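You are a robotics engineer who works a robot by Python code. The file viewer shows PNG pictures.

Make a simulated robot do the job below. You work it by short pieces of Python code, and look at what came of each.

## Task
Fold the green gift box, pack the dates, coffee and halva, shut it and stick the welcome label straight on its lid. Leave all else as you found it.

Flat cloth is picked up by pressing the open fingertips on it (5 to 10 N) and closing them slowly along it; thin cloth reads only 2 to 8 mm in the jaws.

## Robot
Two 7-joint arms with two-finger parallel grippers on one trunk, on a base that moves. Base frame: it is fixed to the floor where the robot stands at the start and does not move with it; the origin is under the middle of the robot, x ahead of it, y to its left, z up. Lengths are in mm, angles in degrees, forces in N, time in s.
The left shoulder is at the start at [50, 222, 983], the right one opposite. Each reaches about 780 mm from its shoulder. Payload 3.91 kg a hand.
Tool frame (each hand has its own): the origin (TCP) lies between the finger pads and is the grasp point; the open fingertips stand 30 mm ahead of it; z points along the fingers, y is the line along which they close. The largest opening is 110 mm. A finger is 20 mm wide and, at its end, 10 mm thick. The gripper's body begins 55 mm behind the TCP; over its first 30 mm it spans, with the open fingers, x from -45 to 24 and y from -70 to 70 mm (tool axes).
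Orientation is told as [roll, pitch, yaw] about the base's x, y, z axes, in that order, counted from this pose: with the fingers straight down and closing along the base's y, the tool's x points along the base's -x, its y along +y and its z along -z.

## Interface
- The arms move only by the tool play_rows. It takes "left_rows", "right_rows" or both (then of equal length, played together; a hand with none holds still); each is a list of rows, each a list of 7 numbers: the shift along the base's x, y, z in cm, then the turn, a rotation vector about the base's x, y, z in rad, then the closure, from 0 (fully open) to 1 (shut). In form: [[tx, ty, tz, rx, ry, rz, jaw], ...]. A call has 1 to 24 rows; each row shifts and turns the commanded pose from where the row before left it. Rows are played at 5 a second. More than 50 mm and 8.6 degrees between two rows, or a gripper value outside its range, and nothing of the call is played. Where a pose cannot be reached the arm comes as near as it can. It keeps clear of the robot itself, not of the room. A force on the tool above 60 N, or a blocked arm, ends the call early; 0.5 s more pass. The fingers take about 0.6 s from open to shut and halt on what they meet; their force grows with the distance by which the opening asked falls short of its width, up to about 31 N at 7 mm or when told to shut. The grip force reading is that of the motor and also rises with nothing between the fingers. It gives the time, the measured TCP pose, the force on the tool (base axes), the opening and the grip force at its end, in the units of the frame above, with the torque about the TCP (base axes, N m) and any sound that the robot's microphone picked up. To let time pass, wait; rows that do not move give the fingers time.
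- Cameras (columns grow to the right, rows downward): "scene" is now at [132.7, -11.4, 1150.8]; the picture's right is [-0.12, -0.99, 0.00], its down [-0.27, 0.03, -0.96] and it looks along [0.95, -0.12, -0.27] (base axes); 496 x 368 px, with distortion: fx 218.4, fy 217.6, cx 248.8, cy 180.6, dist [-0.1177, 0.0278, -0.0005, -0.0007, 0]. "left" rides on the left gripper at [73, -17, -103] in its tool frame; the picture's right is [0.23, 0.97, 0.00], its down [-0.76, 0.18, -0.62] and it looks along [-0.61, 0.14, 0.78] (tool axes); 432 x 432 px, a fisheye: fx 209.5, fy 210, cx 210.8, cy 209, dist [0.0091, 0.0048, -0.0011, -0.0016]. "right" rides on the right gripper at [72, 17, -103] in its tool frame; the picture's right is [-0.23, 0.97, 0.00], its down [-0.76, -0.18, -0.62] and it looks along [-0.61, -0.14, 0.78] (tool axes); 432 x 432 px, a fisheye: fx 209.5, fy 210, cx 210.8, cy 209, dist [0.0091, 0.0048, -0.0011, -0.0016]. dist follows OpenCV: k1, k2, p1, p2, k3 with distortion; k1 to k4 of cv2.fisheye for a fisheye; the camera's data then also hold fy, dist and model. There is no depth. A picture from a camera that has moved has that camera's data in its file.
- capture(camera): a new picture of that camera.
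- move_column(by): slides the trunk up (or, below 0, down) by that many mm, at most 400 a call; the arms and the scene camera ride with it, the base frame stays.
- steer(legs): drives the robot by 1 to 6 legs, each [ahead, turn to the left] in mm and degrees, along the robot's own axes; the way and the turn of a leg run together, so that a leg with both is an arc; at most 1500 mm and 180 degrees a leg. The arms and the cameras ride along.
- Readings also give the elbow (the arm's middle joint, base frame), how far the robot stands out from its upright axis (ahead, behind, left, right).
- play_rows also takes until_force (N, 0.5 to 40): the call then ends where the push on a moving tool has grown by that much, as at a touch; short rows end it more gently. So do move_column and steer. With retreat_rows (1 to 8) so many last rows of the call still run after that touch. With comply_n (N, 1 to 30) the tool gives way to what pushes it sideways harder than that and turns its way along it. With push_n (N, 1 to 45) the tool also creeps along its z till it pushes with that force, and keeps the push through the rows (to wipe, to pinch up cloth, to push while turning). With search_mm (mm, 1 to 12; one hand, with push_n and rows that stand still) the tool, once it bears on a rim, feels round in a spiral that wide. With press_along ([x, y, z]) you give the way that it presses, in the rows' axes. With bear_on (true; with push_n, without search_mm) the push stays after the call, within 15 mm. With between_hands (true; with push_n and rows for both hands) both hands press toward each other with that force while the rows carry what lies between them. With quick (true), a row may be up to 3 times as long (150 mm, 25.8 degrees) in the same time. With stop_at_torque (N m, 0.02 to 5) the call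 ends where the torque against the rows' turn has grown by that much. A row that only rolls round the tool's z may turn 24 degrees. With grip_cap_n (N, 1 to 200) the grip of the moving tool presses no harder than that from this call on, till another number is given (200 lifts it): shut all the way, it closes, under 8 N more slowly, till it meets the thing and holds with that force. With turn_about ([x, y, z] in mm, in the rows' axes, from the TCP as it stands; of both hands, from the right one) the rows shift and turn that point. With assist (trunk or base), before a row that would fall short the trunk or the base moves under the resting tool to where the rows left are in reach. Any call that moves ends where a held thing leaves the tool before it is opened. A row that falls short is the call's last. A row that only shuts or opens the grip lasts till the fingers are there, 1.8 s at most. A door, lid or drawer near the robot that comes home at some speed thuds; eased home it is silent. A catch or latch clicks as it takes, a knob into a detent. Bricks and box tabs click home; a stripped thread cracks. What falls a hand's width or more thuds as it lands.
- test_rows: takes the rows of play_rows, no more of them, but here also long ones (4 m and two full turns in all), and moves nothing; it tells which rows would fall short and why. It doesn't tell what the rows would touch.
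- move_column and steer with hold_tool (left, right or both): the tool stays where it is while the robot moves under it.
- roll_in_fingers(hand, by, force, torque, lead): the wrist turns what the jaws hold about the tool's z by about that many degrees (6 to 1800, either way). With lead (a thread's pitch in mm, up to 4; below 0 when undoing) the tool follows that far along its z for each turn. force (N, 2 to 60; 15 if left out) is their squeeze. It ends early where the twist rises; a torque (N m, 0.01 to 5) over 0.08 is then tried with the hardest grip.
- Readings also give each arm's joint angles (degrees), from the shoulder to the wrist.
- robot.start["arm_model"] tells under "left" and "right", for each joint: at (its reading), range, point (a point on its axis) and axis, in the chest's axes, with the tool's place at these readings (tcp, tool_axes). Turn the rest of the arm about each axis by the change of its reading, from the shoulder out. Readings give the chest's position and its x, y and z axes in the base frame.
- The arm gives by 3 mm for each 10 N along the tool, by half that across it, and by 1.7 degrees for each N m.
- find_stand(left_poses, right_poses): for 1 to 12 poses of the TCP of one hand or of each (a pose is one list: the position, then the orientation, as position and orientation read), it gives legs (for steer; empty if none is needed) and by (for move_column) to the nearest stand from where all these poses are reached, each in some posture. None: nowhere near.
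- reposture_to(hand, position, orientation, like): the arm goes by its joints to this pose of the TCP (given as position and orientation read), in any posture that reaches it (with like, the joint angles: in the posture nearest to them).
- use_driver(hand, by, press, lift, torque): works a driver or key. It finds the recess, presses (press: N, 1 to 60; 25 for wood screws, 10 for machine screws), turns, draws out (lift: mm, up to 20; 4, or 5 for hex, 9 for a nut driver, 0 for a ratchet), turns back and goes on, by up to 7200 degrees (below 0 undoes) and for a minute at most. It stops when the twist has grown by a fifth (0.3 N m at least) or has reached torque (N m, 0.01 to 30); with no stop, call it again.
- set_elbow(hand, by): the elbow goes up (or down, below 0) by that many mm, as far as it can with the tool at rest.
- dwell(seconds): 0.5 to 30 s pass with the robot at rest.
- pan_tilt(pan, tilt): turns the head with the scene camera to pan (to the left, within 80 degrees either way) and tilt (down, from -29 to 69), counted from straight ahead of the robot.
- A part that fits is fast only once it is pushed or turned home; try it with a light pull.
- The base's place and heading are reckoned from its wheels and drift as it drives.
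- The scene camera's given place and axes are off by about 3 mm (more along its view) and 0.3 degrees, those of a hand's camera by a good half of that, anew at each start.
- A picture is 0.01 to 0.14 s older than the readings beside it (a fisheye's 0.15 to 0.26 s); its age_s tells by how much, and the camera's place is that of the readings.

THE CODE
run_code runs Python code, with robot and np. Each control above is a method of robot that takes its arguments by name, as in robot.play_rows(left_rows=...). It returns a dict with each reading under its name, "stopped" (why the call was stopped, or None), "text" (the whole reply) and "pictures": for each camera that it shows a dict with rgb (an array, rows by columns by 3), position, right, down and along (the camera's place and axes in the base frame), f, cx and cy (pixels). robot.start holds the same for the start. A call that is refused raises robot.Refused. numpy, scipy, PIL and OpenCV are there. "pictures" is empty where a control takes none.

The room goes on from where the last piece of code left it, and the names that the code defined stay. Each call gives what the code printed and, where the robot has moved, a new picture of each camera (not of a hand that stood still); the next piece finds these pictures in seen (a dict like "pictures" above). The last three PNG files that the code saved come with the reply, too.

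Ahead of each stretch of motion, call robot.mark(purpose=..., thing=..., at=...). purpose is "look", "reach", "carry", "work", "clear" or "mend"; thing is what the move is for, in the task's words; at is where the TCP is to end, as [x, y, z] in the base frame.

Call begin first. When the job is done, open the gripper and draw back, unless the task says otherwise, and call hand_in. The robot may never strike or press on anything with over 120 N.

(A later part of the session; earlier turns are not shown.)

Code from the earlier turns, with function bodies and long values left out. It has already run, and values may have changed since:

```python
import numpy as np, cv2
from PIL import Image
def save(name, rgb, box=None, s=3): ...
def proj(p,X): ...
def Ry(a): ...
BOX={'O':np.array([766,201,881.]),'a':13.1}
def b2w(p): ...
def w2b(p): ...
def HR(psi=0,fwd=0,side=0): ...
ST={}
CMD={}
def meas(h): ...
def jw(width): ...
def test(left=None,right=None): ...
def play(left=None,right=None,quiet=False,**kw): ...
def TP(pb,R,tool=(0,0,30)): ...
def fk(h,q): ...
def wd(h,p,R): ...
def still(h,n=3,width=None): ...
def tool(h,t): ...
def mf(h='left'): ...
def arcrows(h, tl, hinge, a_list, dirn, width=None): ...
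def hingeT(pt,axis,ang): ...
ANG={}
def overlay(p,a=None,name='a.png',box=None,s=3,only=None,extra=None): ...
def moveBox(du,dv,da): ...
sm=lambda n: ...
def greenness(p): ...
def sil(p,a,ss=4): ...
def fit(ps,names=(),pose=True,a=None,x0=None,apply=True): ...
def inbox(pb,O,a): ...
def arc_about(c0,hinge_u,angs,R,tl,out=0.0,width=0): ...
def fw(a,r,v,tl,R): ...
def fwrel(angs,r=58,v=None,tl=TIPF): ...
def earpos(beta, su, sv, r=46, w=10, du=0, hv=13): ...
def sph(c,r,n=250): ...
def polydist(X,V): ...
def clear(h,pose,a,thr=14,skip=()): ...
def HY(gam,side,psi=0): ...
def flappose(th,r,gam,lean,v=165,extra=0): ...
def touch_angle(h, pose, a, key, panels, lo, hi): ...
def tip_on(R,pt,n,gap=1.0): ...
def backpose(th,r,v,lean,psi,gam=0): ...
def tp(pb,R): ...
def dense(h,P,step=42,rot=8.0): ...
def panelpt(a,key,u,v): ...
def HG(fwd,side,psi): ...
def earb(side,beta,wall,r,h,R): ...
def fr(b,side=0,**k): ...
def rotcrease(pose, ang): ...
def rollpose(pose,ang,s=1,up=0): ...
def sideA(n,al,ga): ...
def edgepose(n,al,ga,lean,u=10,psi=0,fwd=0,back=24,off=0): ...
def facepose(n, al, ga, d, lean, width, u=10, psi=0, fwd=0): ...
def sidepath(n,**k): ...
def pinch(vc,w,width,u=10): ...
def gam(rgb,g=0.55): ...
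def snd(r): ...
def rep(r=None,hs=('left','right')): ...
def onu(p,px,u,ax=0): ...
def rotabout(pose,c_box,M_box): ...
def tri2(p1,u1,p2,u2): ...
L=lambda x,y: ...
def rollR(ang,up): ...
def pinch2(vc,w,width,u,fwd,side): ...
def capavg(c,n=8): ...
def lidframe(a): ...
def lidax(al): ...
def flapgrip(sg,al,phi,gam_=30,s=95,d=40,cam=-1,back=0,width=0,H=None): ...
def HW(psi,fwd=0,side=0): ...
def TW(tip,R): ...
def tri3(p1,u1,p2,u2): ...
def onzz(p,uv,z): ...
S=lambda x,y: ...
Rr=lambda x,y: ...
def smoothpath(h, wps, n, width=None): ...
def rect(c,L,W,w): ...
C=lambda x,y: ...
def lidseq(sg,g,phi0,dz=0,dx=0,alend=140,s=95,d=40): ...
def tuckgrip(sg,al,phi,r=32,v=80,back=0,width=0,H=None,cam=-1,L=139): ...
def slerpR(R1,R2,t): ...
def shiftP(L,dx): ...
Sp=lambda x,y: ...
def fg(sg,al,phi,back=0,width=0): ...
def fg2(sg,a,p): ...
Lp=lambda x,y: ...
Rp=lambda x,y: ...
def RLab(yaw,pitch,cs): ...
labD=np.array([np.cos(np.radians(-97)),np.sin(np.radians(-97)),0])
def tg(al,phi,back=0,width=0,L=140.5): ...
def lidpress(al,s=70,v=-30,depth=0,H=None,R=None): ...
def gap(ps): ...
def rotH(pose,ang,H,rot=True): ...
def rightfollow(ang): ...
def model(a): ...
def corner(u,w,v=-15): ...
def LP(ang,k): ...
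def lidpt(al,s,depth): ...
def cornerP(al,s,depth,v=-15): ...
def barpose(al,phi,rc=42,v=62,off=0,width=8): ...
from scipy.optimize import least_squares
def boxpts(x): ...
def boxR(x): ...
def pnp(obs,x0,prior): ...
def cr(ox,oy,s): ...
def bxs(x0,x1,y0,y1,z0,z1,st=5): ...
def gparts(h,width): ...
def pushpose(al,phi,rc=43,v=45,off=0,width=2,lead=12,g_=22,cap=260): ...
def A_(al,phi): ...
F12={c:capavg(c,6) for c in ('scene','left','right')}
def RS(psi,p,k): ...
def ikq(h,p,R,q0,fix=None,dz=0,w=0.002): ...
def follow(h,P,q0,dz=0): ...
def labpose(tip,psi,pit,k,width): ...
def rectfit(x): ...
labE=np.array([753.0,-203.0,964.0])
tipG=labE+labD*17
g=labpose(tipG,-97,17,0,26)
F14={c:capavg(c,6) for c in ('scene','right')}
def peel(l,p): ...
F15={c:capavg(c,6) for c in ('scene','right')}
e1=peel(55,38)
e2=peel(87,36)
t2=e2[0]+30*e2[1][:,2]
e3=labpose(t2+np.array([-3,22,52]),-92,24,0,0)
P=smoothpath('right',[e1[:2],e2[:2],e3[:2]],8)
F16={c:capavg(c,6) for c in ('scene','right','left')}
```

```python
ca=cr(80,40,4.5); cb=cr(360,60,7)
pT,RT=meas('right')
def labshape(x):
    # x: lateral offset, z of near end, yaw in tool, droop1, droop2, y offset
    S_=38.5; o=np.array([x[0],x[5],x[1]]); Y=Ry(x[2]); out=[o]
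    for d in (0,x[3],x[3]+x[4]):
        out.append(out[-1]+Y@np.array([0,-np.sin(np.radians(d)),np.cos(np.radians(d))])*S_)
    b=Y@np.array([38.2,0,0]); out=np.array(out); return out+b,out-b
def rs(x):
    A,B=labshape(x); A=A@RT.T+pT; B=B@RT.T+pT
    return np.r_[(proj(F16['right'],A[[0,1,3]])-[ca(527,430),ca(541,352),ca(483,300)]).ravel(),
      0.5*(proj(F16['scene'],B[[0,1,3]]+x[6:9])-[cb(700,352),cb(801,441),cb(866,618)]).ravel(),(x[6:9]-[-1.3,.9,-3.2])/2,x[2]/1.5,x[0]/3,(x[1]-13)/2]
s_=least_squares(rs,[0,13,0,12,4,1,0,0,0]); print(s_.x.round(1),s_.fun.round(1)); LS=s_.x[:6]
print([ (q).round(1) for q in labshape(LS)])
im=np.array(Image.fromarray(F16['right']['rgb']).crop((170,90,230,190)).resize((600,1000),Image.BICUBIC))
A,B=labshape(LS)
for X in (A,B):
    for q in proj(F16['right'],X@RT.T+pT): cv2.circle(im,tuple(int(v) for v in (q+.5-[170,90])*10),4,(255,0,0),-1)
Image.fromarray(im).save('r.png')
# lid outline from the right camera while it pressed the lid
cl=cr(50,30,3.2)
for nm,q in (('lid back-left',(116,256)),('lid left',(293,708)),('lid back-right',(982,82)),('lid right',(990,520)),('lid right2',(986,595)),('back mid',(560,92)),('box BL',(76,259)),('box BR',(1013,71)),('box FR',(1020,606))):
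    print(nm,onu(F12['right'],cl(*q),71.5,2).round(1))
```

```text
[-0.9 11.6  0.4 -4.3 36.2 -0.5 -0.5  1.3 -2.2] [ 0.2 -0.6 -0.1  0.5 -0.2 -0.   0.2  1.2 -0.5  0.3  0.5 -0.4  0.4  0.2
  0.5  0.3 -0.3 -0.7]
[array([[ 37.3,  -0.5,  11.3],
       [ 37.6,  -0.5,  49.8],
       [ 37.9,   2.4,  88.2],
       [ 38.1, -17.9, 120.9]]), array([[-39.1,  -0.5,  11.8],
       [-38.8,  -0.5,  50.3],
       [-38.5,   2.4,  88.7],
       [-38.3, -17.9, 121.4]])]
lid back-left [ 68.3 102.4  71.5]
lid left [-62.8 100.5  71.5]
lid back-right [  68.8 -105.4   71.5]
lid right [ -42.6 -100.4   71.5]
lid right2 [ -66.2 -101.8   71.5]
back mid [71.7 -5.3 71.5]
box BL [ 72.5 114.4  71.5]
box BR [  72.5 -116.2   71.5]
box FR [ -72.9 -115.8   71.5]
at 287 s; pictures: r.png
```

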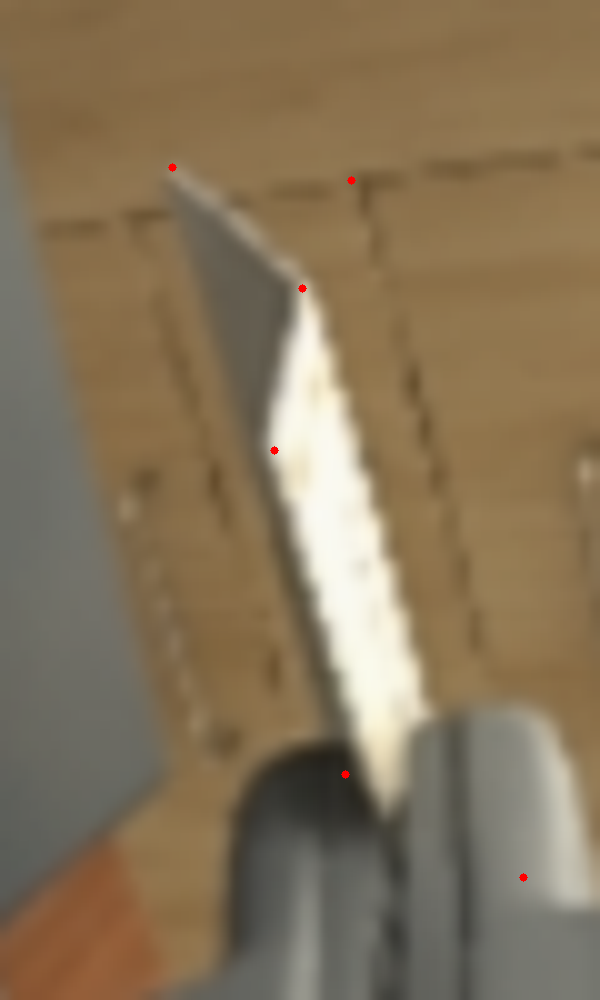

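```python
LID=71.3; VL=-16.
def laypose(u,h,pit,width=0,v=None,dy=0): return labpose(b2w([u,VL if v is None else v,LID+h]),BOX['a']-0.5+dy,pit,0,width)
hov=laypose(-33,58,12)
wR=[labpose([733,-125,1080],-72,26,0,0),labpose([700,-10,1078],-42,23,0,0),labpose([675,115,1052],-12,17,0,0),hov]
PR=smoothpath('right',[w[:2] for w in wR],17)
Rv=HR(179.9,0); R0L=CMD['left'][1]
def lp(u,v,w,R): return (TP([u,v,w],R),R)
wL=[lp(-45,125,178,slerpR(R0L,Rv,0.4)),lp(30,70,180,slerpR(R0L,Rv,0.8)),lp(45,VL,165,Rv)]
PL=smoothpath('left',wL,len(PR))
print(len(PL),len(PR))
if len(PL)>len(PR): PR=smoothpath('right',[w[:2] for w in wR],len(PL))
n=len(PL); PL=[(p,R,jw(0) if i<n-8 else jw(min(36,6*(i-n+9)))) for i,(p,R,j) in enumerate(PL)]
from scipy.spatial import cKDTree
def cloud(h,P): return np.vstack([X@P[1].T+P[0] for X in gparts(h,110*(1-P[2])).values()])
def labcloud(P):
    A,B=labshape([-0.9,11.5,0.4,13,3,0]); X=np.vstack([np.linspace(A[i]*(1-s)+B[i]*s,A[i+1]*(1-s)+B[i+1]*s,6) for i in range(3) for s in np.linspace(0,1,8)]); return X@P[1].T+P[0]
for i in range(0,n):
    T=cKDTree(cloud('left',PL[i])); lc=labcloud(PR[i])
    print(i,'hands',round(T.query(cloud('right',PR[i]))[0].min()),'label',round(T.query(lc)[0].min()),'lab zmin',round(lc[:,2].min()),clear('left',PL[i],ANG,20),'|',clear('right',PR[i],ANG,20))
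test(PL,PR)
qL=np.array(ST['left_joint angles'],float)
for q in follow('left',PL[::3]+[PL[-1]],qL): print(q.round(0),fk('left',q)[2][3].round(0))
```

```text
17 17
0 hands 329 label 525 lab zmin 1021  | 
1 hands 299 label 504 lab zmin 1022  | 
2 hands 266 label 478 lab zmin 1022  | 
3 hands 234 label 447 lab zmin 1021  | 
4 hands 209 label 412 lab zmin 1022  | 
5 hands 193 label 378 lab zmin 1023  | 
6 hands 169 label 346 lab zmin 1023  | 
7 hands 155 label 313 lab zmin 1023  | 
8 hands 143 label 277 lab zmin 1023  | 
9 hands 115 label 237 lab zmin 1021  | 
10 hands 85 label 197 lab zmin 1017  | 
11 hands 80 label 158 lab zmin 1011  | 
12 hands 91 label 121 lab zmin 1005  | 
13 hands 103 label 76 lab zmin 997  | 
14 hands 72 label 48 lab zmin 988  | 
15 hands 69 label 53 lab zmin 980  | 
16 hands 71 label 57 lab zmin 974  | 
every row is in reach
[ 16.  79. -35. 116. -13.  39. -91.] [ 189.  585. 1123.]
[ 36.  80. -43. 121. -47.  33. -41.] [ 204.  589. 1139.]
[ 57.  70. -49. 118. -81.  53.   6.] [ 263.  586. 1128.]
[ 74.  52. -58. 107. -93.  76.  28.] [ 359.  557. 1139.]
[ 86.  31. -67.  87. -97.  93.  40.] [ 448.  492. 1172.]
[ 91.   9. -73.  62. -97. 103.  46.] [ 506.  391. 1195.]
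[ 92.   4. -74.  55. -97. 104.  46.] [ 514.  365. 1199.]
at 287 s; pictures: scene
```

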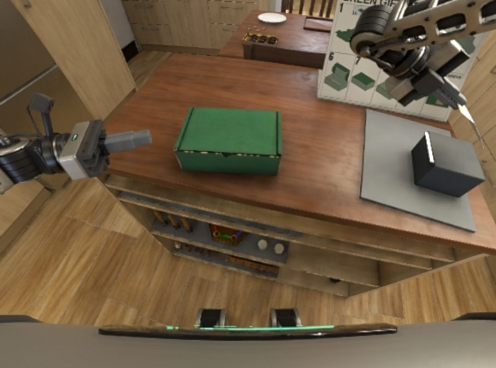

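```python
PR=smoothpath('right',[w[:2] for w in wR],20); PL=smoothpath('left',wL,20); n=len(PL)
PL=[(p,R,jw(0) if i<n-8 else jw(min(36,6*(i-n+9)))) for i,(p,R,j) in enumerate(PL)]
robot.mark(purpose='carry',thing='welcome label',at=[float(v) for v in PR[-1][0]])
r=play(PL,PR)
F17={c:capavg(c,6) for c in ('scene','right','left')}
save('r.png',F17['right']['rgb'],box=(60,20,330,260),s=4)
save('s.png',F17['scene']['rgb'],box=(150,50,320,200),s=6)
save('l2.png',F17['left']['rgb'],box=(60,40,380,280),s=3.5)
```

```text
t 291.5 stopped:  
  left: tipmid [ 46.1 -16.2 165.3] ori [ 1.000e-01 -2.000e-01 -1.797e+02] F [-0.2  0.6  0. ] T [ 0.    0.03 -0.03] w 36.2 g 0.1 q [93, 4, -76, 55, -95, 103, 47]
  right: tipmid [-31.7 -16.1 129.6] ori [ 77.9   0.1 -90.3] F [1.4 0.8 0.3] T [ 0.04 -0.03  0.  ] w 0.4 g 28.7 q [114, -16, -131, 114, -139, 99, 58]
at 291 s; pictures: scene, right, left, r.png, s.png, l2.png
```

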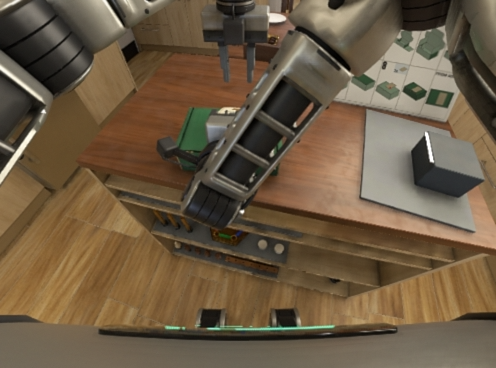

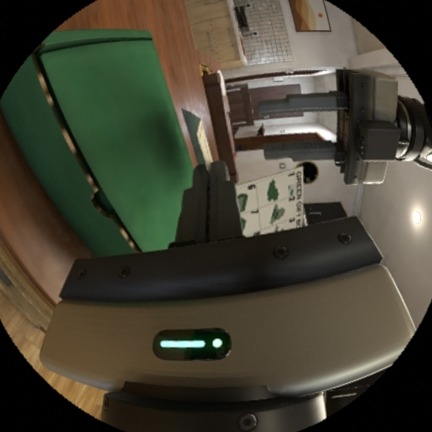

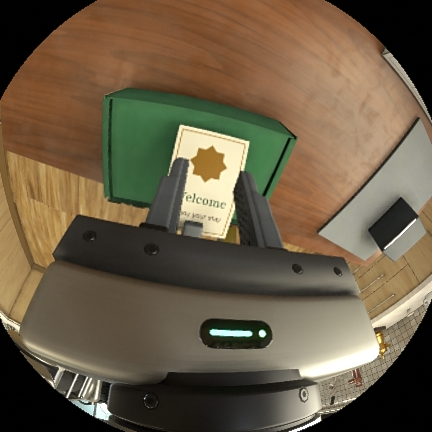

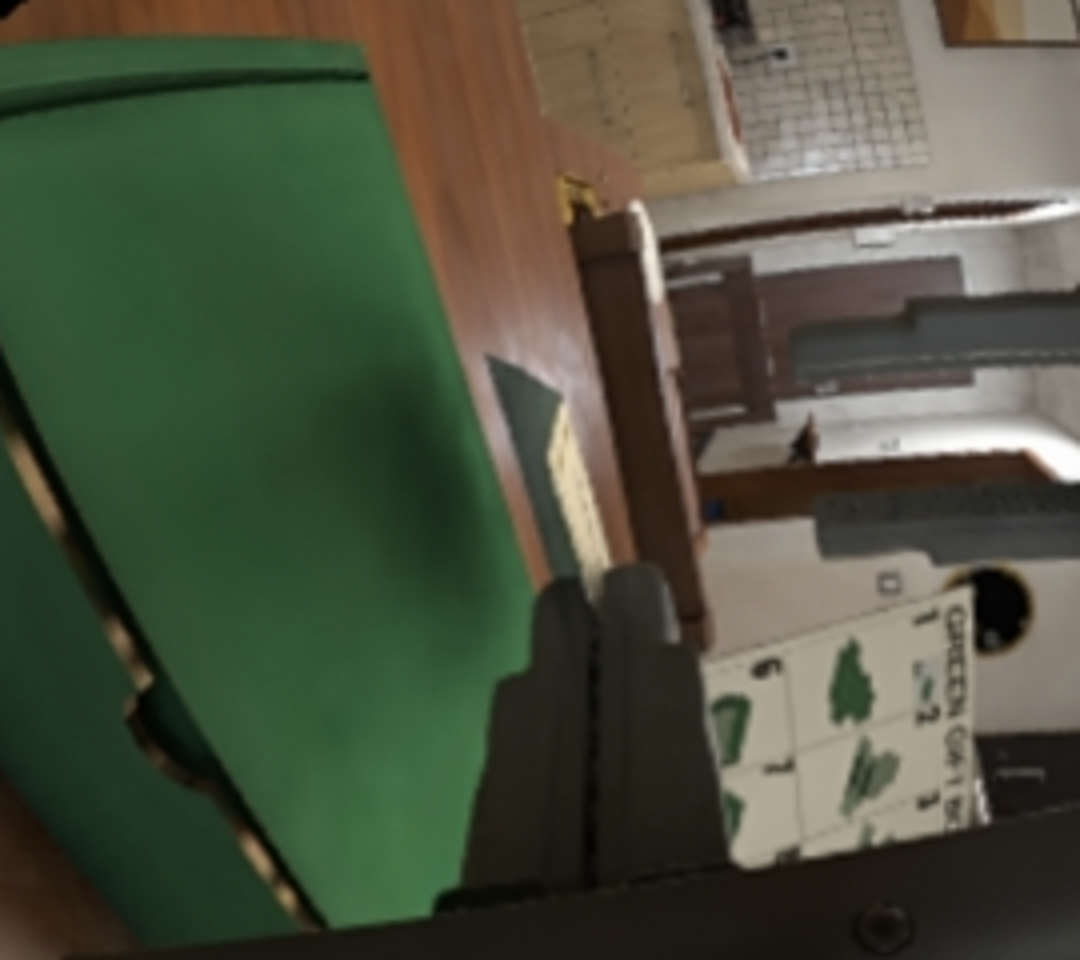

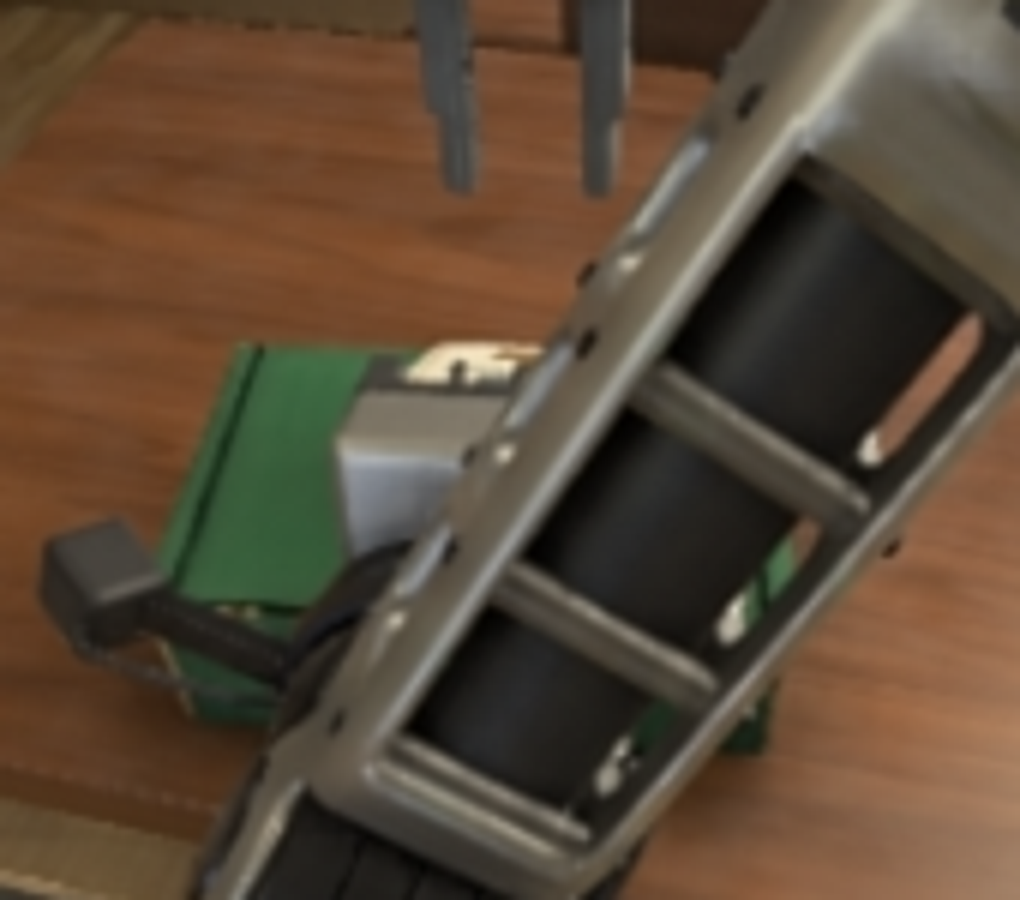

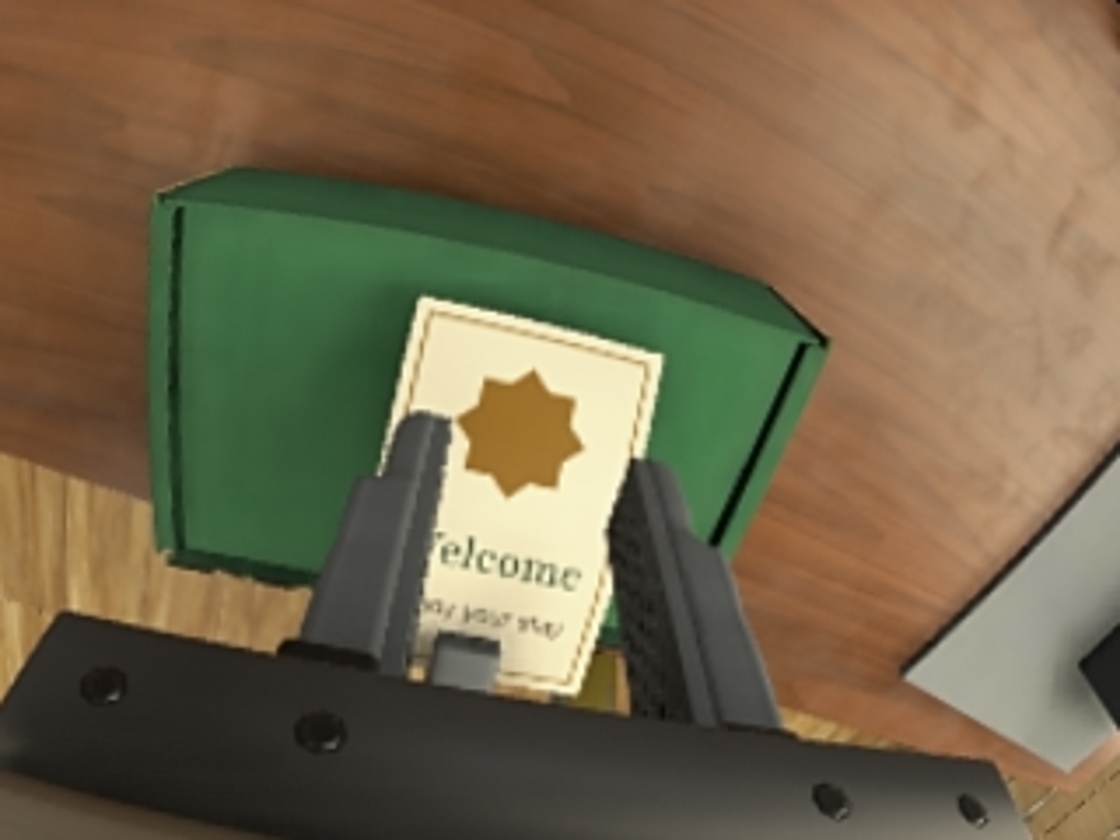

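```python
cl=cr(60,40,3.5); ca=cr(60,20,4)
for nm,q in (('lid BL',(186,207)),('lid FL',(185,550)),('lid BR',(800,342)),('lid R',(712,538)),('lid front',(305,567)),('lid front2',(612,620)),('back mid',(490,250))):
    print(nm,onu(F17['left'],cl(*q),LID,2).round(1))
X,e=tri3(F17['right'],ca(486,353),F17['left'],cl(420,295)); Xb=w2b(X); print('far left corner',Xb.round(1),round(e,1))
print('far right',onu(F17['left'],cl(664,354),Xb[2],2).round(1))
pT,RT=meas('right')
def rs(x):
    A,B=labshape(x); A=A@RT.T+pT; B=B@RT.T+pT
    return np.r_[(proj(F17['right'],A[[0,1,3]])-[ca(547,458),ca(563,400),ca(486,353)]).ravel(),
      (proj(F17['left'],np.array([A[3],B[3],B[0]])+x[6:9])-[cl(420,295),cl(664,354),cl(578,694)]).ravel(),x[6:9]/2,(x[3]-x[4]*4)/6]
s_=least_squares(rs,[0,12,0,14,4,0,0,0,0]); print(s_.x.round(1),s_.fun.round(1))
A,B=labshape(s_.x); print(w2b(A@RT.T+pT+s_.x[6:9]).round(1),w2b(B@RT.T+pT+s_.x[6:9]).round(1))
def topview(p,w,name,s=4):
    us=np.arange(95,-95,-1/s); vs=np.arange(135,-135,-1/s); U,Vv=np.meshgrid(us,vs,indexing='ij')
    uv=proj(p,b2w(np.c_[U.ravel(),Vv.ravel(),np.full(U.size,w)])).reshape(*U.shape,2).astype(np.float32)
    im=cv2.remap(gam(p['rgb'],0.75),uv[...,0],uv[...,1],cv2.INTER_CUBIC)
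    for v in (-100,-50,0,50,100): im[::8,int((135-v)*s)]=(255,0,0)
    for u in (-70,0,70): im[int((95-u)*s),::8]=(255,0,0)
    Image.fromarray(im).save(name); return im
topview(F17['left'],LID,'t.png');
```

```text
lid BL [ 67.8 100.5  71.3]
lid FL [-67.5 100.4  71.3]
lid BR [  66.6 -101.4   71.3]
lid R [ -14.9 -100.3   71.3]
lid front [-64.6  49.3  71.3]
lid front2 [-62.6 -75.3  71.3]
back mid [68.7  3.  71.3]
far left corner [54.8 19.9 86.7] 2.8
far right [ 53.8 -54.4  86.7]
[ 0.6 12.7 -0.4 16.5  4.2  0.3 -1.1 -1.  -2.9] [ 0.2  0.4 -0.6 -0.8 -0.2  0.8 -0.6 -0.7  0.4 -0.6  0.1  1.5 -0.6 -0.5
 -1.4 -0. ]
[[-49.4  22.1 130.7]
 [-11.8  21.6 122.6]
 [ 22.   21.3 104.1]
 [ 54.4  20.9  83.3]] [[-50.3 -54.3 130.6]
 [-12.6 -54.8 122.6]
 [ 21.2 -55.1 104.1]
 [ 53.5 -55.5  83.2]]
at 291 s; pictures: t.png
```

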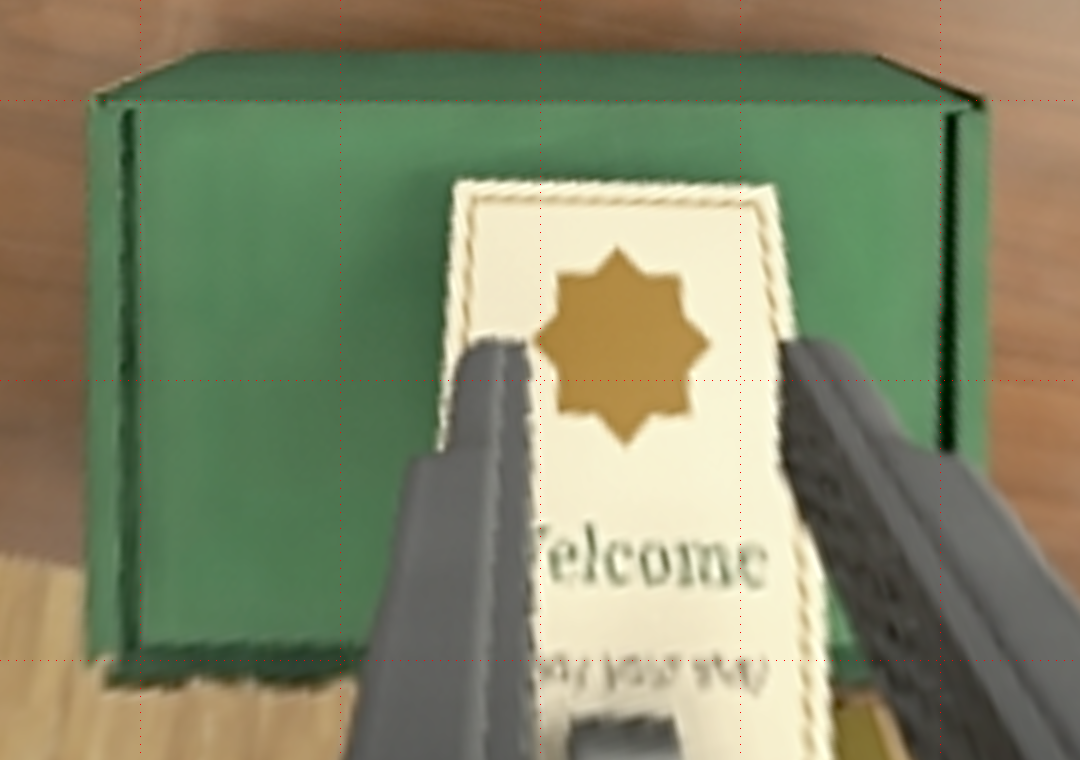

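```python
VL=-15.5
seq=[(-29.5,53,12),(-28.2,48,12),(-28.3,44,12.5),(-31,37,14),(-34,30,16),(-36.2,22,18),(-37.1,17,19.5),(-37.3,15,20)]
PR=[laypose(u,h,p,0,dy=0.5) for u,h,p in seq]
PL=smoothpath('left',[lp(42,-16,LID+22,Rv)],len(PR))
T=cKDTree(cloud('left',lp(42,-16,LID,Rv)+(jw(36),))); print('hands',T.query(cloud('right',PR[-1]))[0].min(),clear('right',PR[-1],ANG,15))
test(PL,PR)
robot.mark(purpose='carry',thing='welcome label',at=[float(v) for v in PR[-1][0]])
r=play(PL,PR)
F18={c:capavg(c,6) for c in ('right','left')}
save('r.png',gam(F18['right']['rgb'],0.75),box=(100,40,300,240),s=5)
topview(F18['left'],LID,'t.png');
```

```text
hands 66.3397274922312 f-/front 14, f-/lid 8, f-/tuck 14
every row is in reach
t 293.5 stopped:  
  left: tipmid [ 41.6 -15.1  92.7] ori [ 2.000e-01 -1.000e-01 -1.797e+02] F [-0.2 -0.5 -0.3] T [-0.01  0.01  0.  ] w 36.2 g 0.1 q [86, 6, -79, 60, -98, 97, 48]
  right: tipmid [-35.4 -15.5  86.6] ori [ 70.2  -0.1 -90. ] F [-1.  -0.6  0.4] T [0.01 0.01 0.01] w 0.4 g 28.3 q [107, -13, -130, 112, -141, 96, 54]
at 293 s; pictures: scene, right, left, r.png, t.png
```

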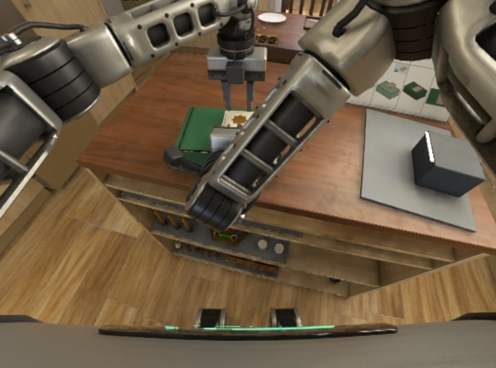

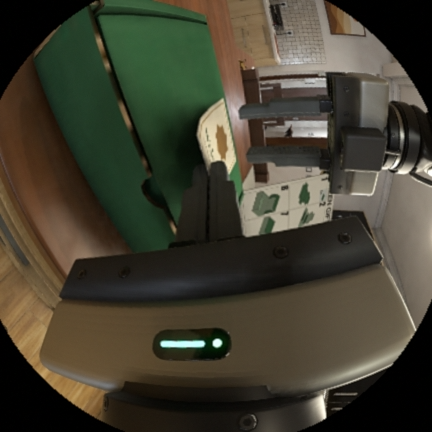

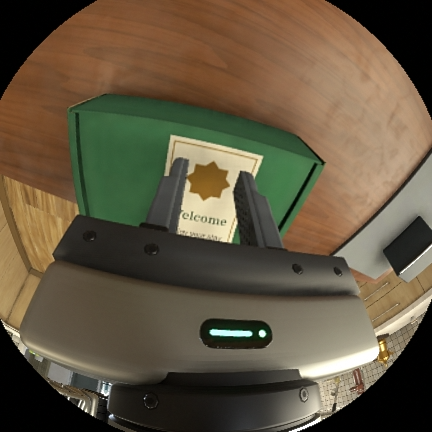

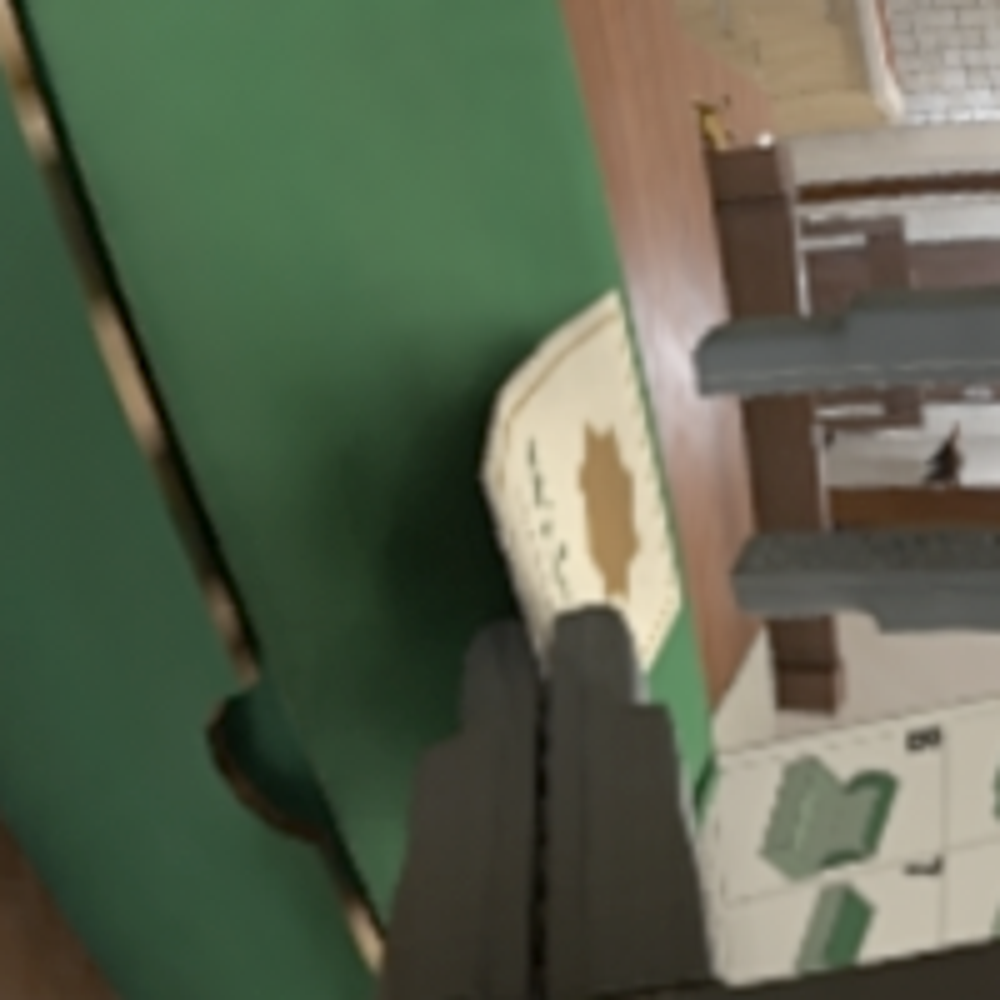

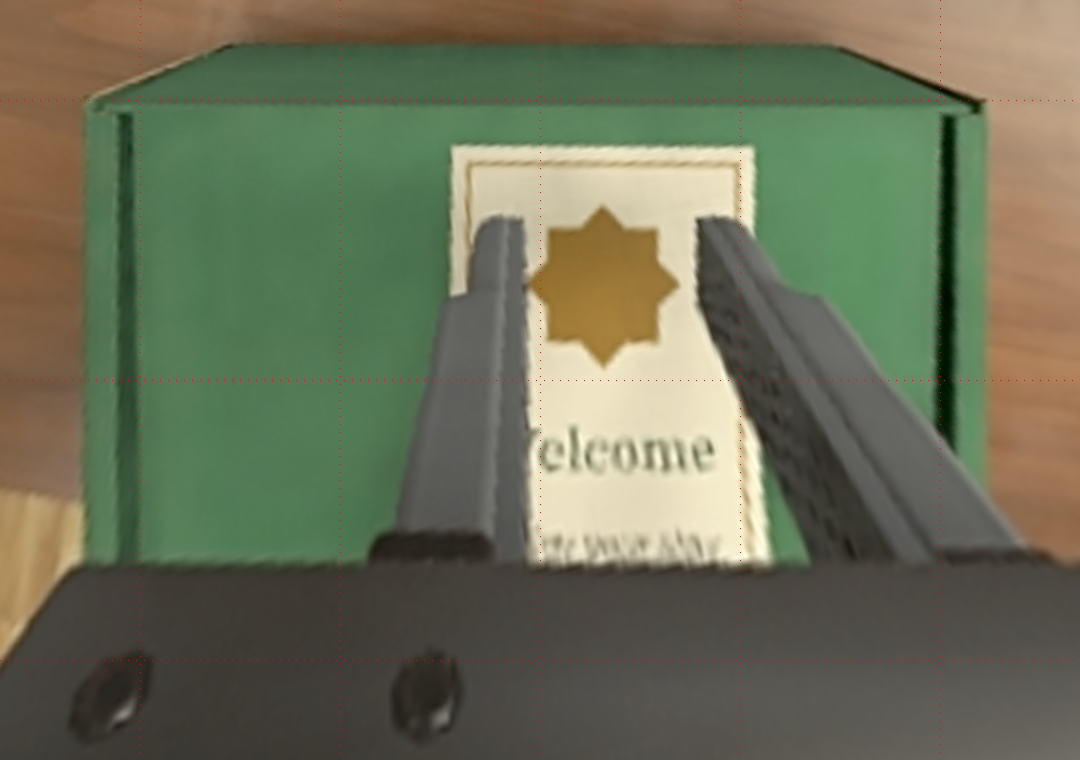

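```python
PL=[lp(42,-16,LID+h,Rv)+(jw(36),) for h in (14,7,3,0,-2,-4,-5,-5,-5)]
robot.mark(purpose='work',thing='welcome label',at=[float(v) for v in PL[-1][0]])
r=play(PL,None)
F19={c:capavg(c,4) for c in ('right','left')}
save('r.png',gam(F19['right']['rgb'],0.75),box=(100,40,300,240),s=5)
topview(F19['left'],LID,'t.png');
```

```text
t 295.4 stopped:  {'left_mean force': [-1.78, 1.14, 13.17], 'right_mean force': [2.26, 0.42, -0.17]}
  left: tipmid [ 42.4 -16.4  73.4] ori [   0.2    0.4 -179.6] F [-0.5  1.9 14.1] T [ 0.13 -0.1   0.02] w 36.2 g 0.3 q [84, 7, -80, 60, -100, 95, 48]
  right: tipmid [-35.2 -15.5  86.9] ori [ 70.4   0.  -90.1] F [ 2.1 -0.  -0.9] T [0.03 0.01 0.  ] w 0.4 g 28.8 q [107, -13, -130, 112, -142, 96, 54]
at 295 s; pictures: scene, left, r.png, t.png
```

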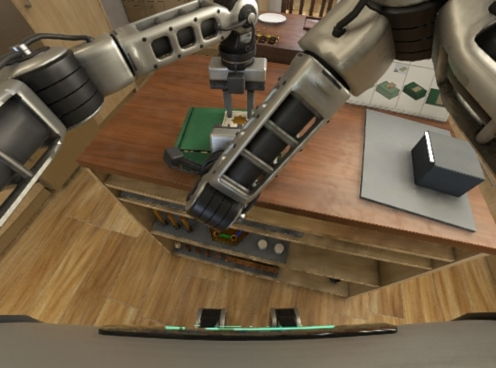

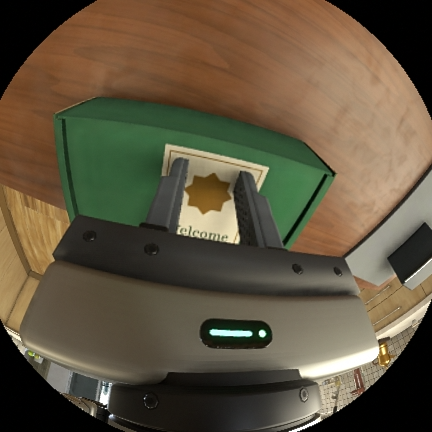

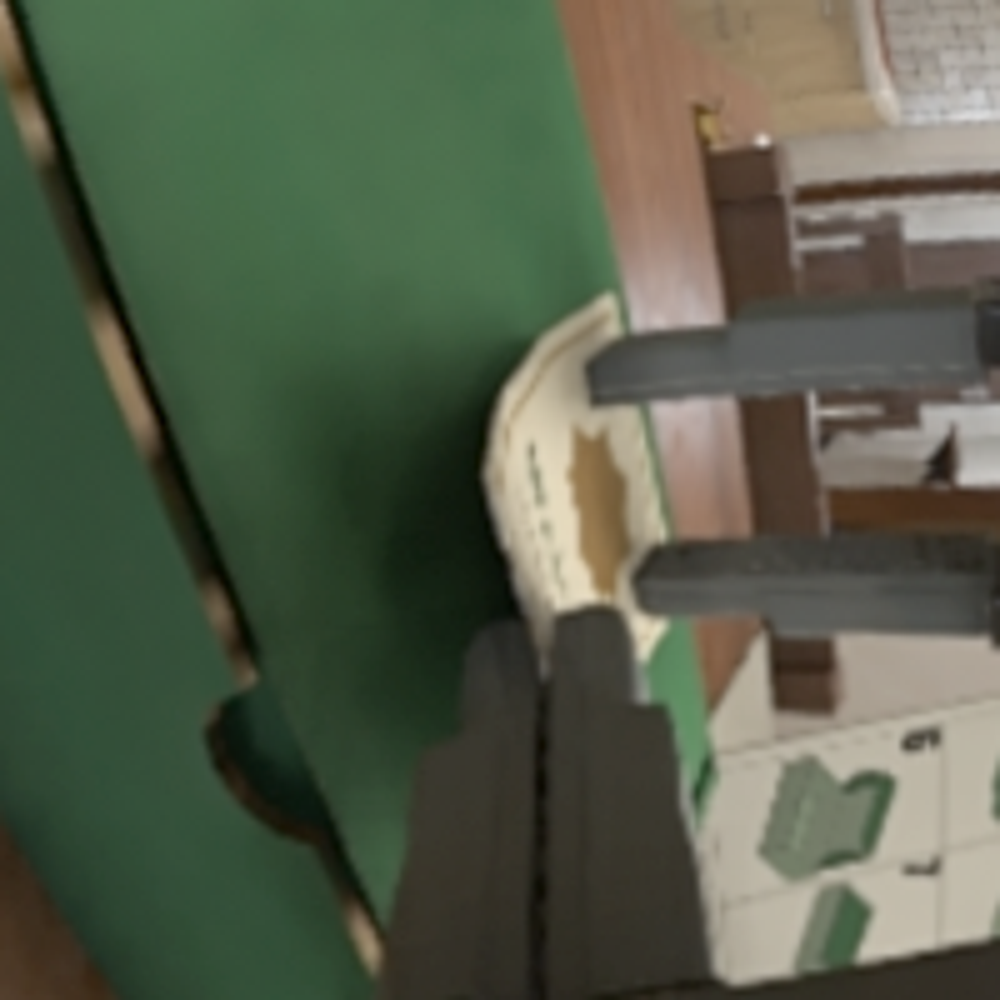

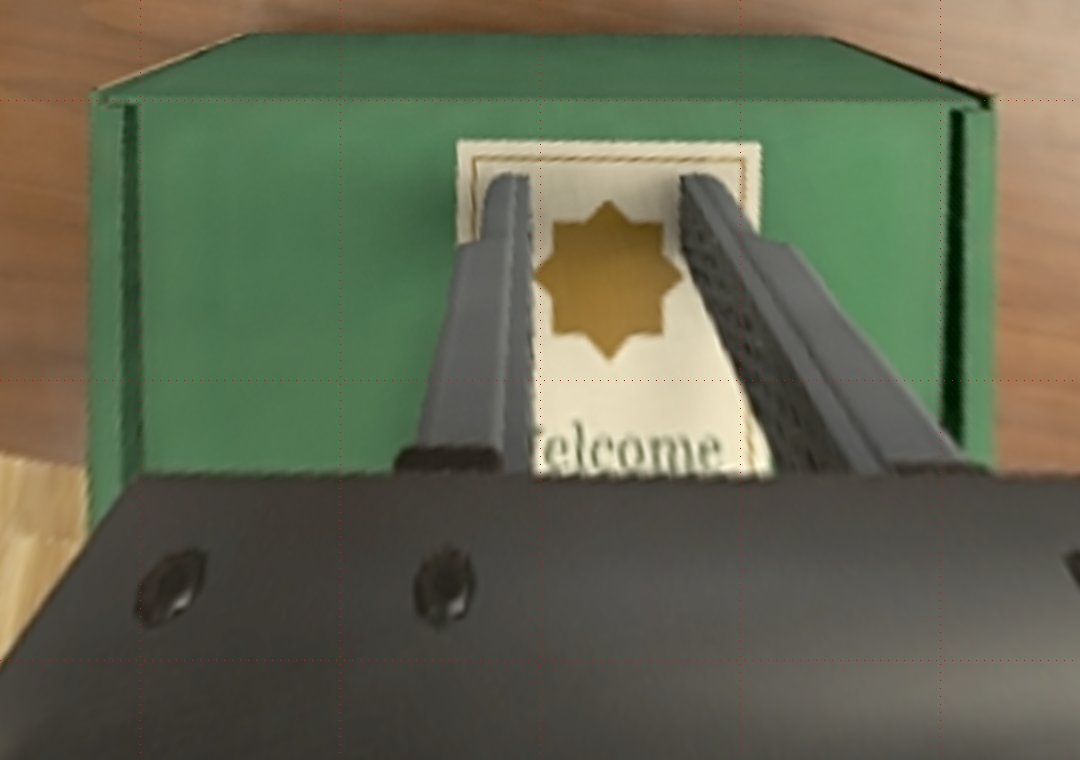

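```python
PR=[laypose(-37.3,17,20,10,dy=0.5),laypose(-37.8,18,20,10,dy=0.5),laypose(-44,19.5,20,10,dy=0.5),laypose(-54,22,20,10,dy=0.5),laypose(-66,25,20,10,dy=0.5),laypose(-78,30,20,10,dy=0.5)]
test(None,PR)
robot.mark(purpose='clear',thing='welcome label',at=[float(v) for v in PR[-1][0]])
r=play(None,PR)
F20={c:capavg(c,4) for c in ('right','left')}
save('r.png',gam(F20['right']['rgb'],0.75),box=(100,40,300,240),s=5)
topview(F20['left'],LID,'t.png');
```

```text
every row is in reach
t 297.8 stopped:  
  left: tipmid [ 42.3 -16.5  73.4] ori [   0.2    0.4 -179.6] F [-1.1  1.2 13.8] T [ 0.11 -0.11  0.02] w 36.2 g 0.3 q [84, 7, -80, 60, -100, 95, 48]
  right: tipmid [-77.  -14.  101.9] ori [ 70.4   0.  -90.1] F [0.6 1.1 0.1] T [-0.   -0.01 -0.01] w 10.3 g 0.1 q [108, -15, -126, 118, -138, 103, 57]
at 298 s; pictures: scene, right, r.png, t.png
```

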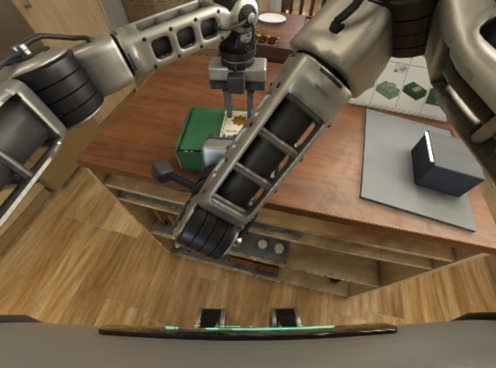

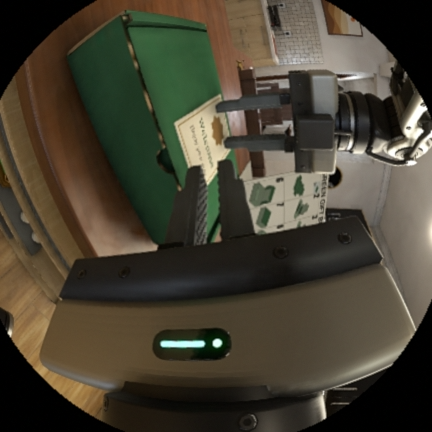

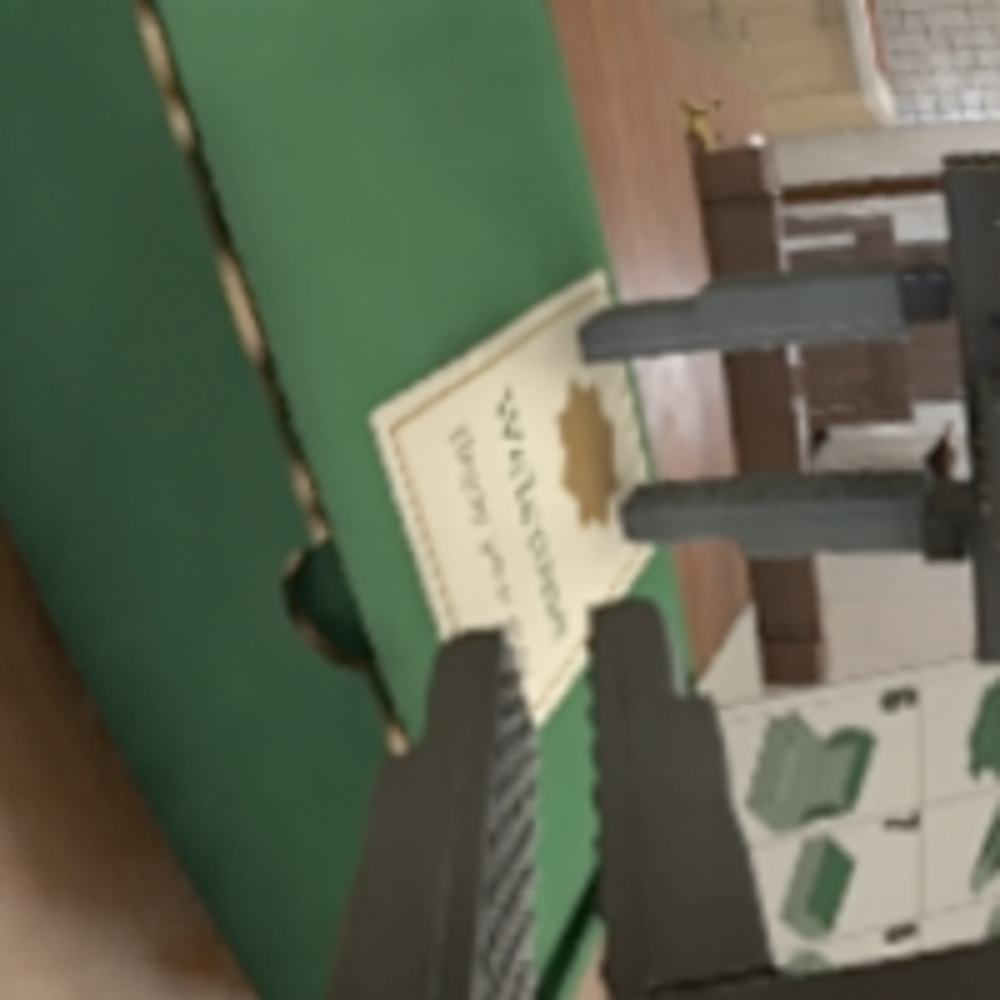

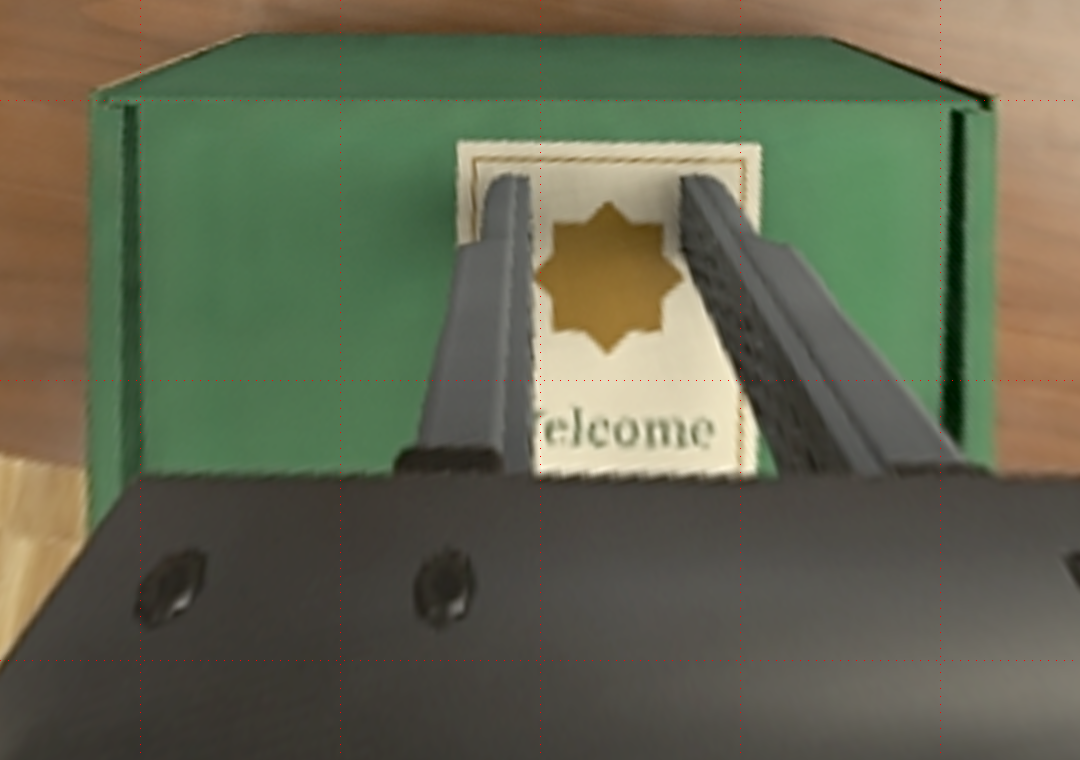

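```python
def dab(u0,u1,w0,w1):
    return [lp(u,-16,w,Rv)+(jw(36),) for u,w in ((u0,w0+2),(u0-4,w0+9),((u0+u1)/2,w0+11),(u1+4,w1+8),(u1,w1+2),(u1,w1-3),(u1,w1-7),(u1,w1-7),(u1,w1-7),(u1,w1-7))]
PL=dab(42,1.5,73.4,72)
rest=labpose([720,-60,1040],3,38,0,80)
PR=smoothpath('right',[labpose(b2w([-80,-70,125]),9,26,0,10)[:2],rest[:2]],len(PL))
PR=[(p,R,jw(w)) for (p,R,j),w in zip(PR,np.interp(np.arange(len(PR)),[1,len(PR)-1],[10,110]))]
print(len(PL),len(PR),[round(wd('right',p,R)) for p,R,j in PR])
for i in range(len(PR)):
    T=cKDTree(cloud('left',PL[min(i,len(PL)-1)])); print(i,round(T.query(cloud('right',PR[i]))[0].min()),clear('right',PR[i],ANG,20))
tr=test(PL,PR)
for q in follow('right',PR[::2]+[PR[-1]],np.array(ST['right_joint angles'],float)): print(q.round(0),fk('right',q)[2][3].round(0))
```

```text
10 10 [316, 291, 267, 247, 230, 219, 214, 215, 222, 229]
0 82 
1 77 
2 61 
3 55 
4 70 
5 95 
6 116 
7 121 
8 129 
9 136 
right hand would fall short: row 7 (row 7: joint 4 at its end (1 is at the shoulder); short by 11.0 mm and 1.0 degrees; another posture of the arm reaches the last pose; with assist the robot looks for a place from which the rows are in reach)
[ 110.  -11. -125.  123. -137.  102.   57.] [ 579.   -2. 1271.]
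[ 116.    1. -124.  134. -135.   98.   55.] [ 591.  -64. 1302.]
[ 122.   15. -127.  142. -136.   91.   51.] [ 589. -137. 1326.]
[ 129.   31. -135.  145. -139.   81.   42.] [ 567. -223. 1338.]
[ 137.   45. -144.  143. -140.   71.   29.] [ 531. -297. 1331.]
[ 139.   49. -146.  142. -139.   68.   24.] [ 520. -314. 1326.]
at 298 s; pictures: scene
```

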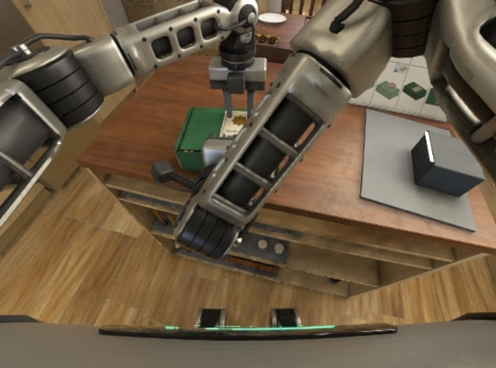

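```python
rest=labpose([735,-40,1045],0,50,0,80)
PL=dab(42,1.5,73.4,72)+dab(1.5,-38,72,70.7)
PR=smoothpath('right',[labpose(b2w([-72,-85,128]),9,30,0,10)[:2],rest[:2]],12)
PR=[(p,R,jw(w)) for (p,R,j),w in zip(PR,np.interp(np.arange(len(PR)),[2,len(PR)-1],[10,110]))]
dmin=min(cKDTree(cloud('left',PL[i])).query(cloud('right',PR[min(i,len(PR)-1)]))[0].min() for i in range(len(PL)))
print(len(PR),[round(wd('right',p,R)) for p,R,j in PR],dmin,[clear('right',Q,ANG,20) for Q in PR])
tr=test(PL,PR)
if 'every row' in tr['text'] and dmin>35:
    robot.mark(purpose='work',thing='welcome label',at=[float(v) for v in PL[-1][0]])
    r=play(PL,PR)
    F21={c:capavg(c,4) for c in ('scene','left')}
    topview(F21['left'],LID,'t.png'); save('s.png',F21['scene']['rgb'],box=(150,60,320,200),s=6)
```

```text
12 [321, 302, 282, 267, 256, 249, 246, 248, 254, 265, 276, 284] 44.228153986788335 ['', '', '', '', '', '', '', '', '', '', '', '']
every row is in reach
t 301.9 stopped:  {'left_mean force': [-1.44, 0.97, 13.6], 'right_mean force': [-0.11, -0.2, -0.02]}
  left: tipmid [-38.5 -15.4  69.3] ori [ 1.000e-01  5.000e-01 -1.796e+02] F [-1.1  2.1 13.5] T [ 0.15 -0.09  0.02] w 36.2 g 0.2 q [81, 17, -80, 88, -99, 97, 66]
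  right: tipmid [  -4.6 -261.4  162.3] ori [ 40.5  -0.2 -99.1] F [-0.6  0.3 -0.2] T [ 0.01  0.07 -0.03] w 110.1 g 0.1 q [128, 50, -126, 130, -117, 72, 7]
at 302 s; pictures: scene, right, left, t.png, s.png
```

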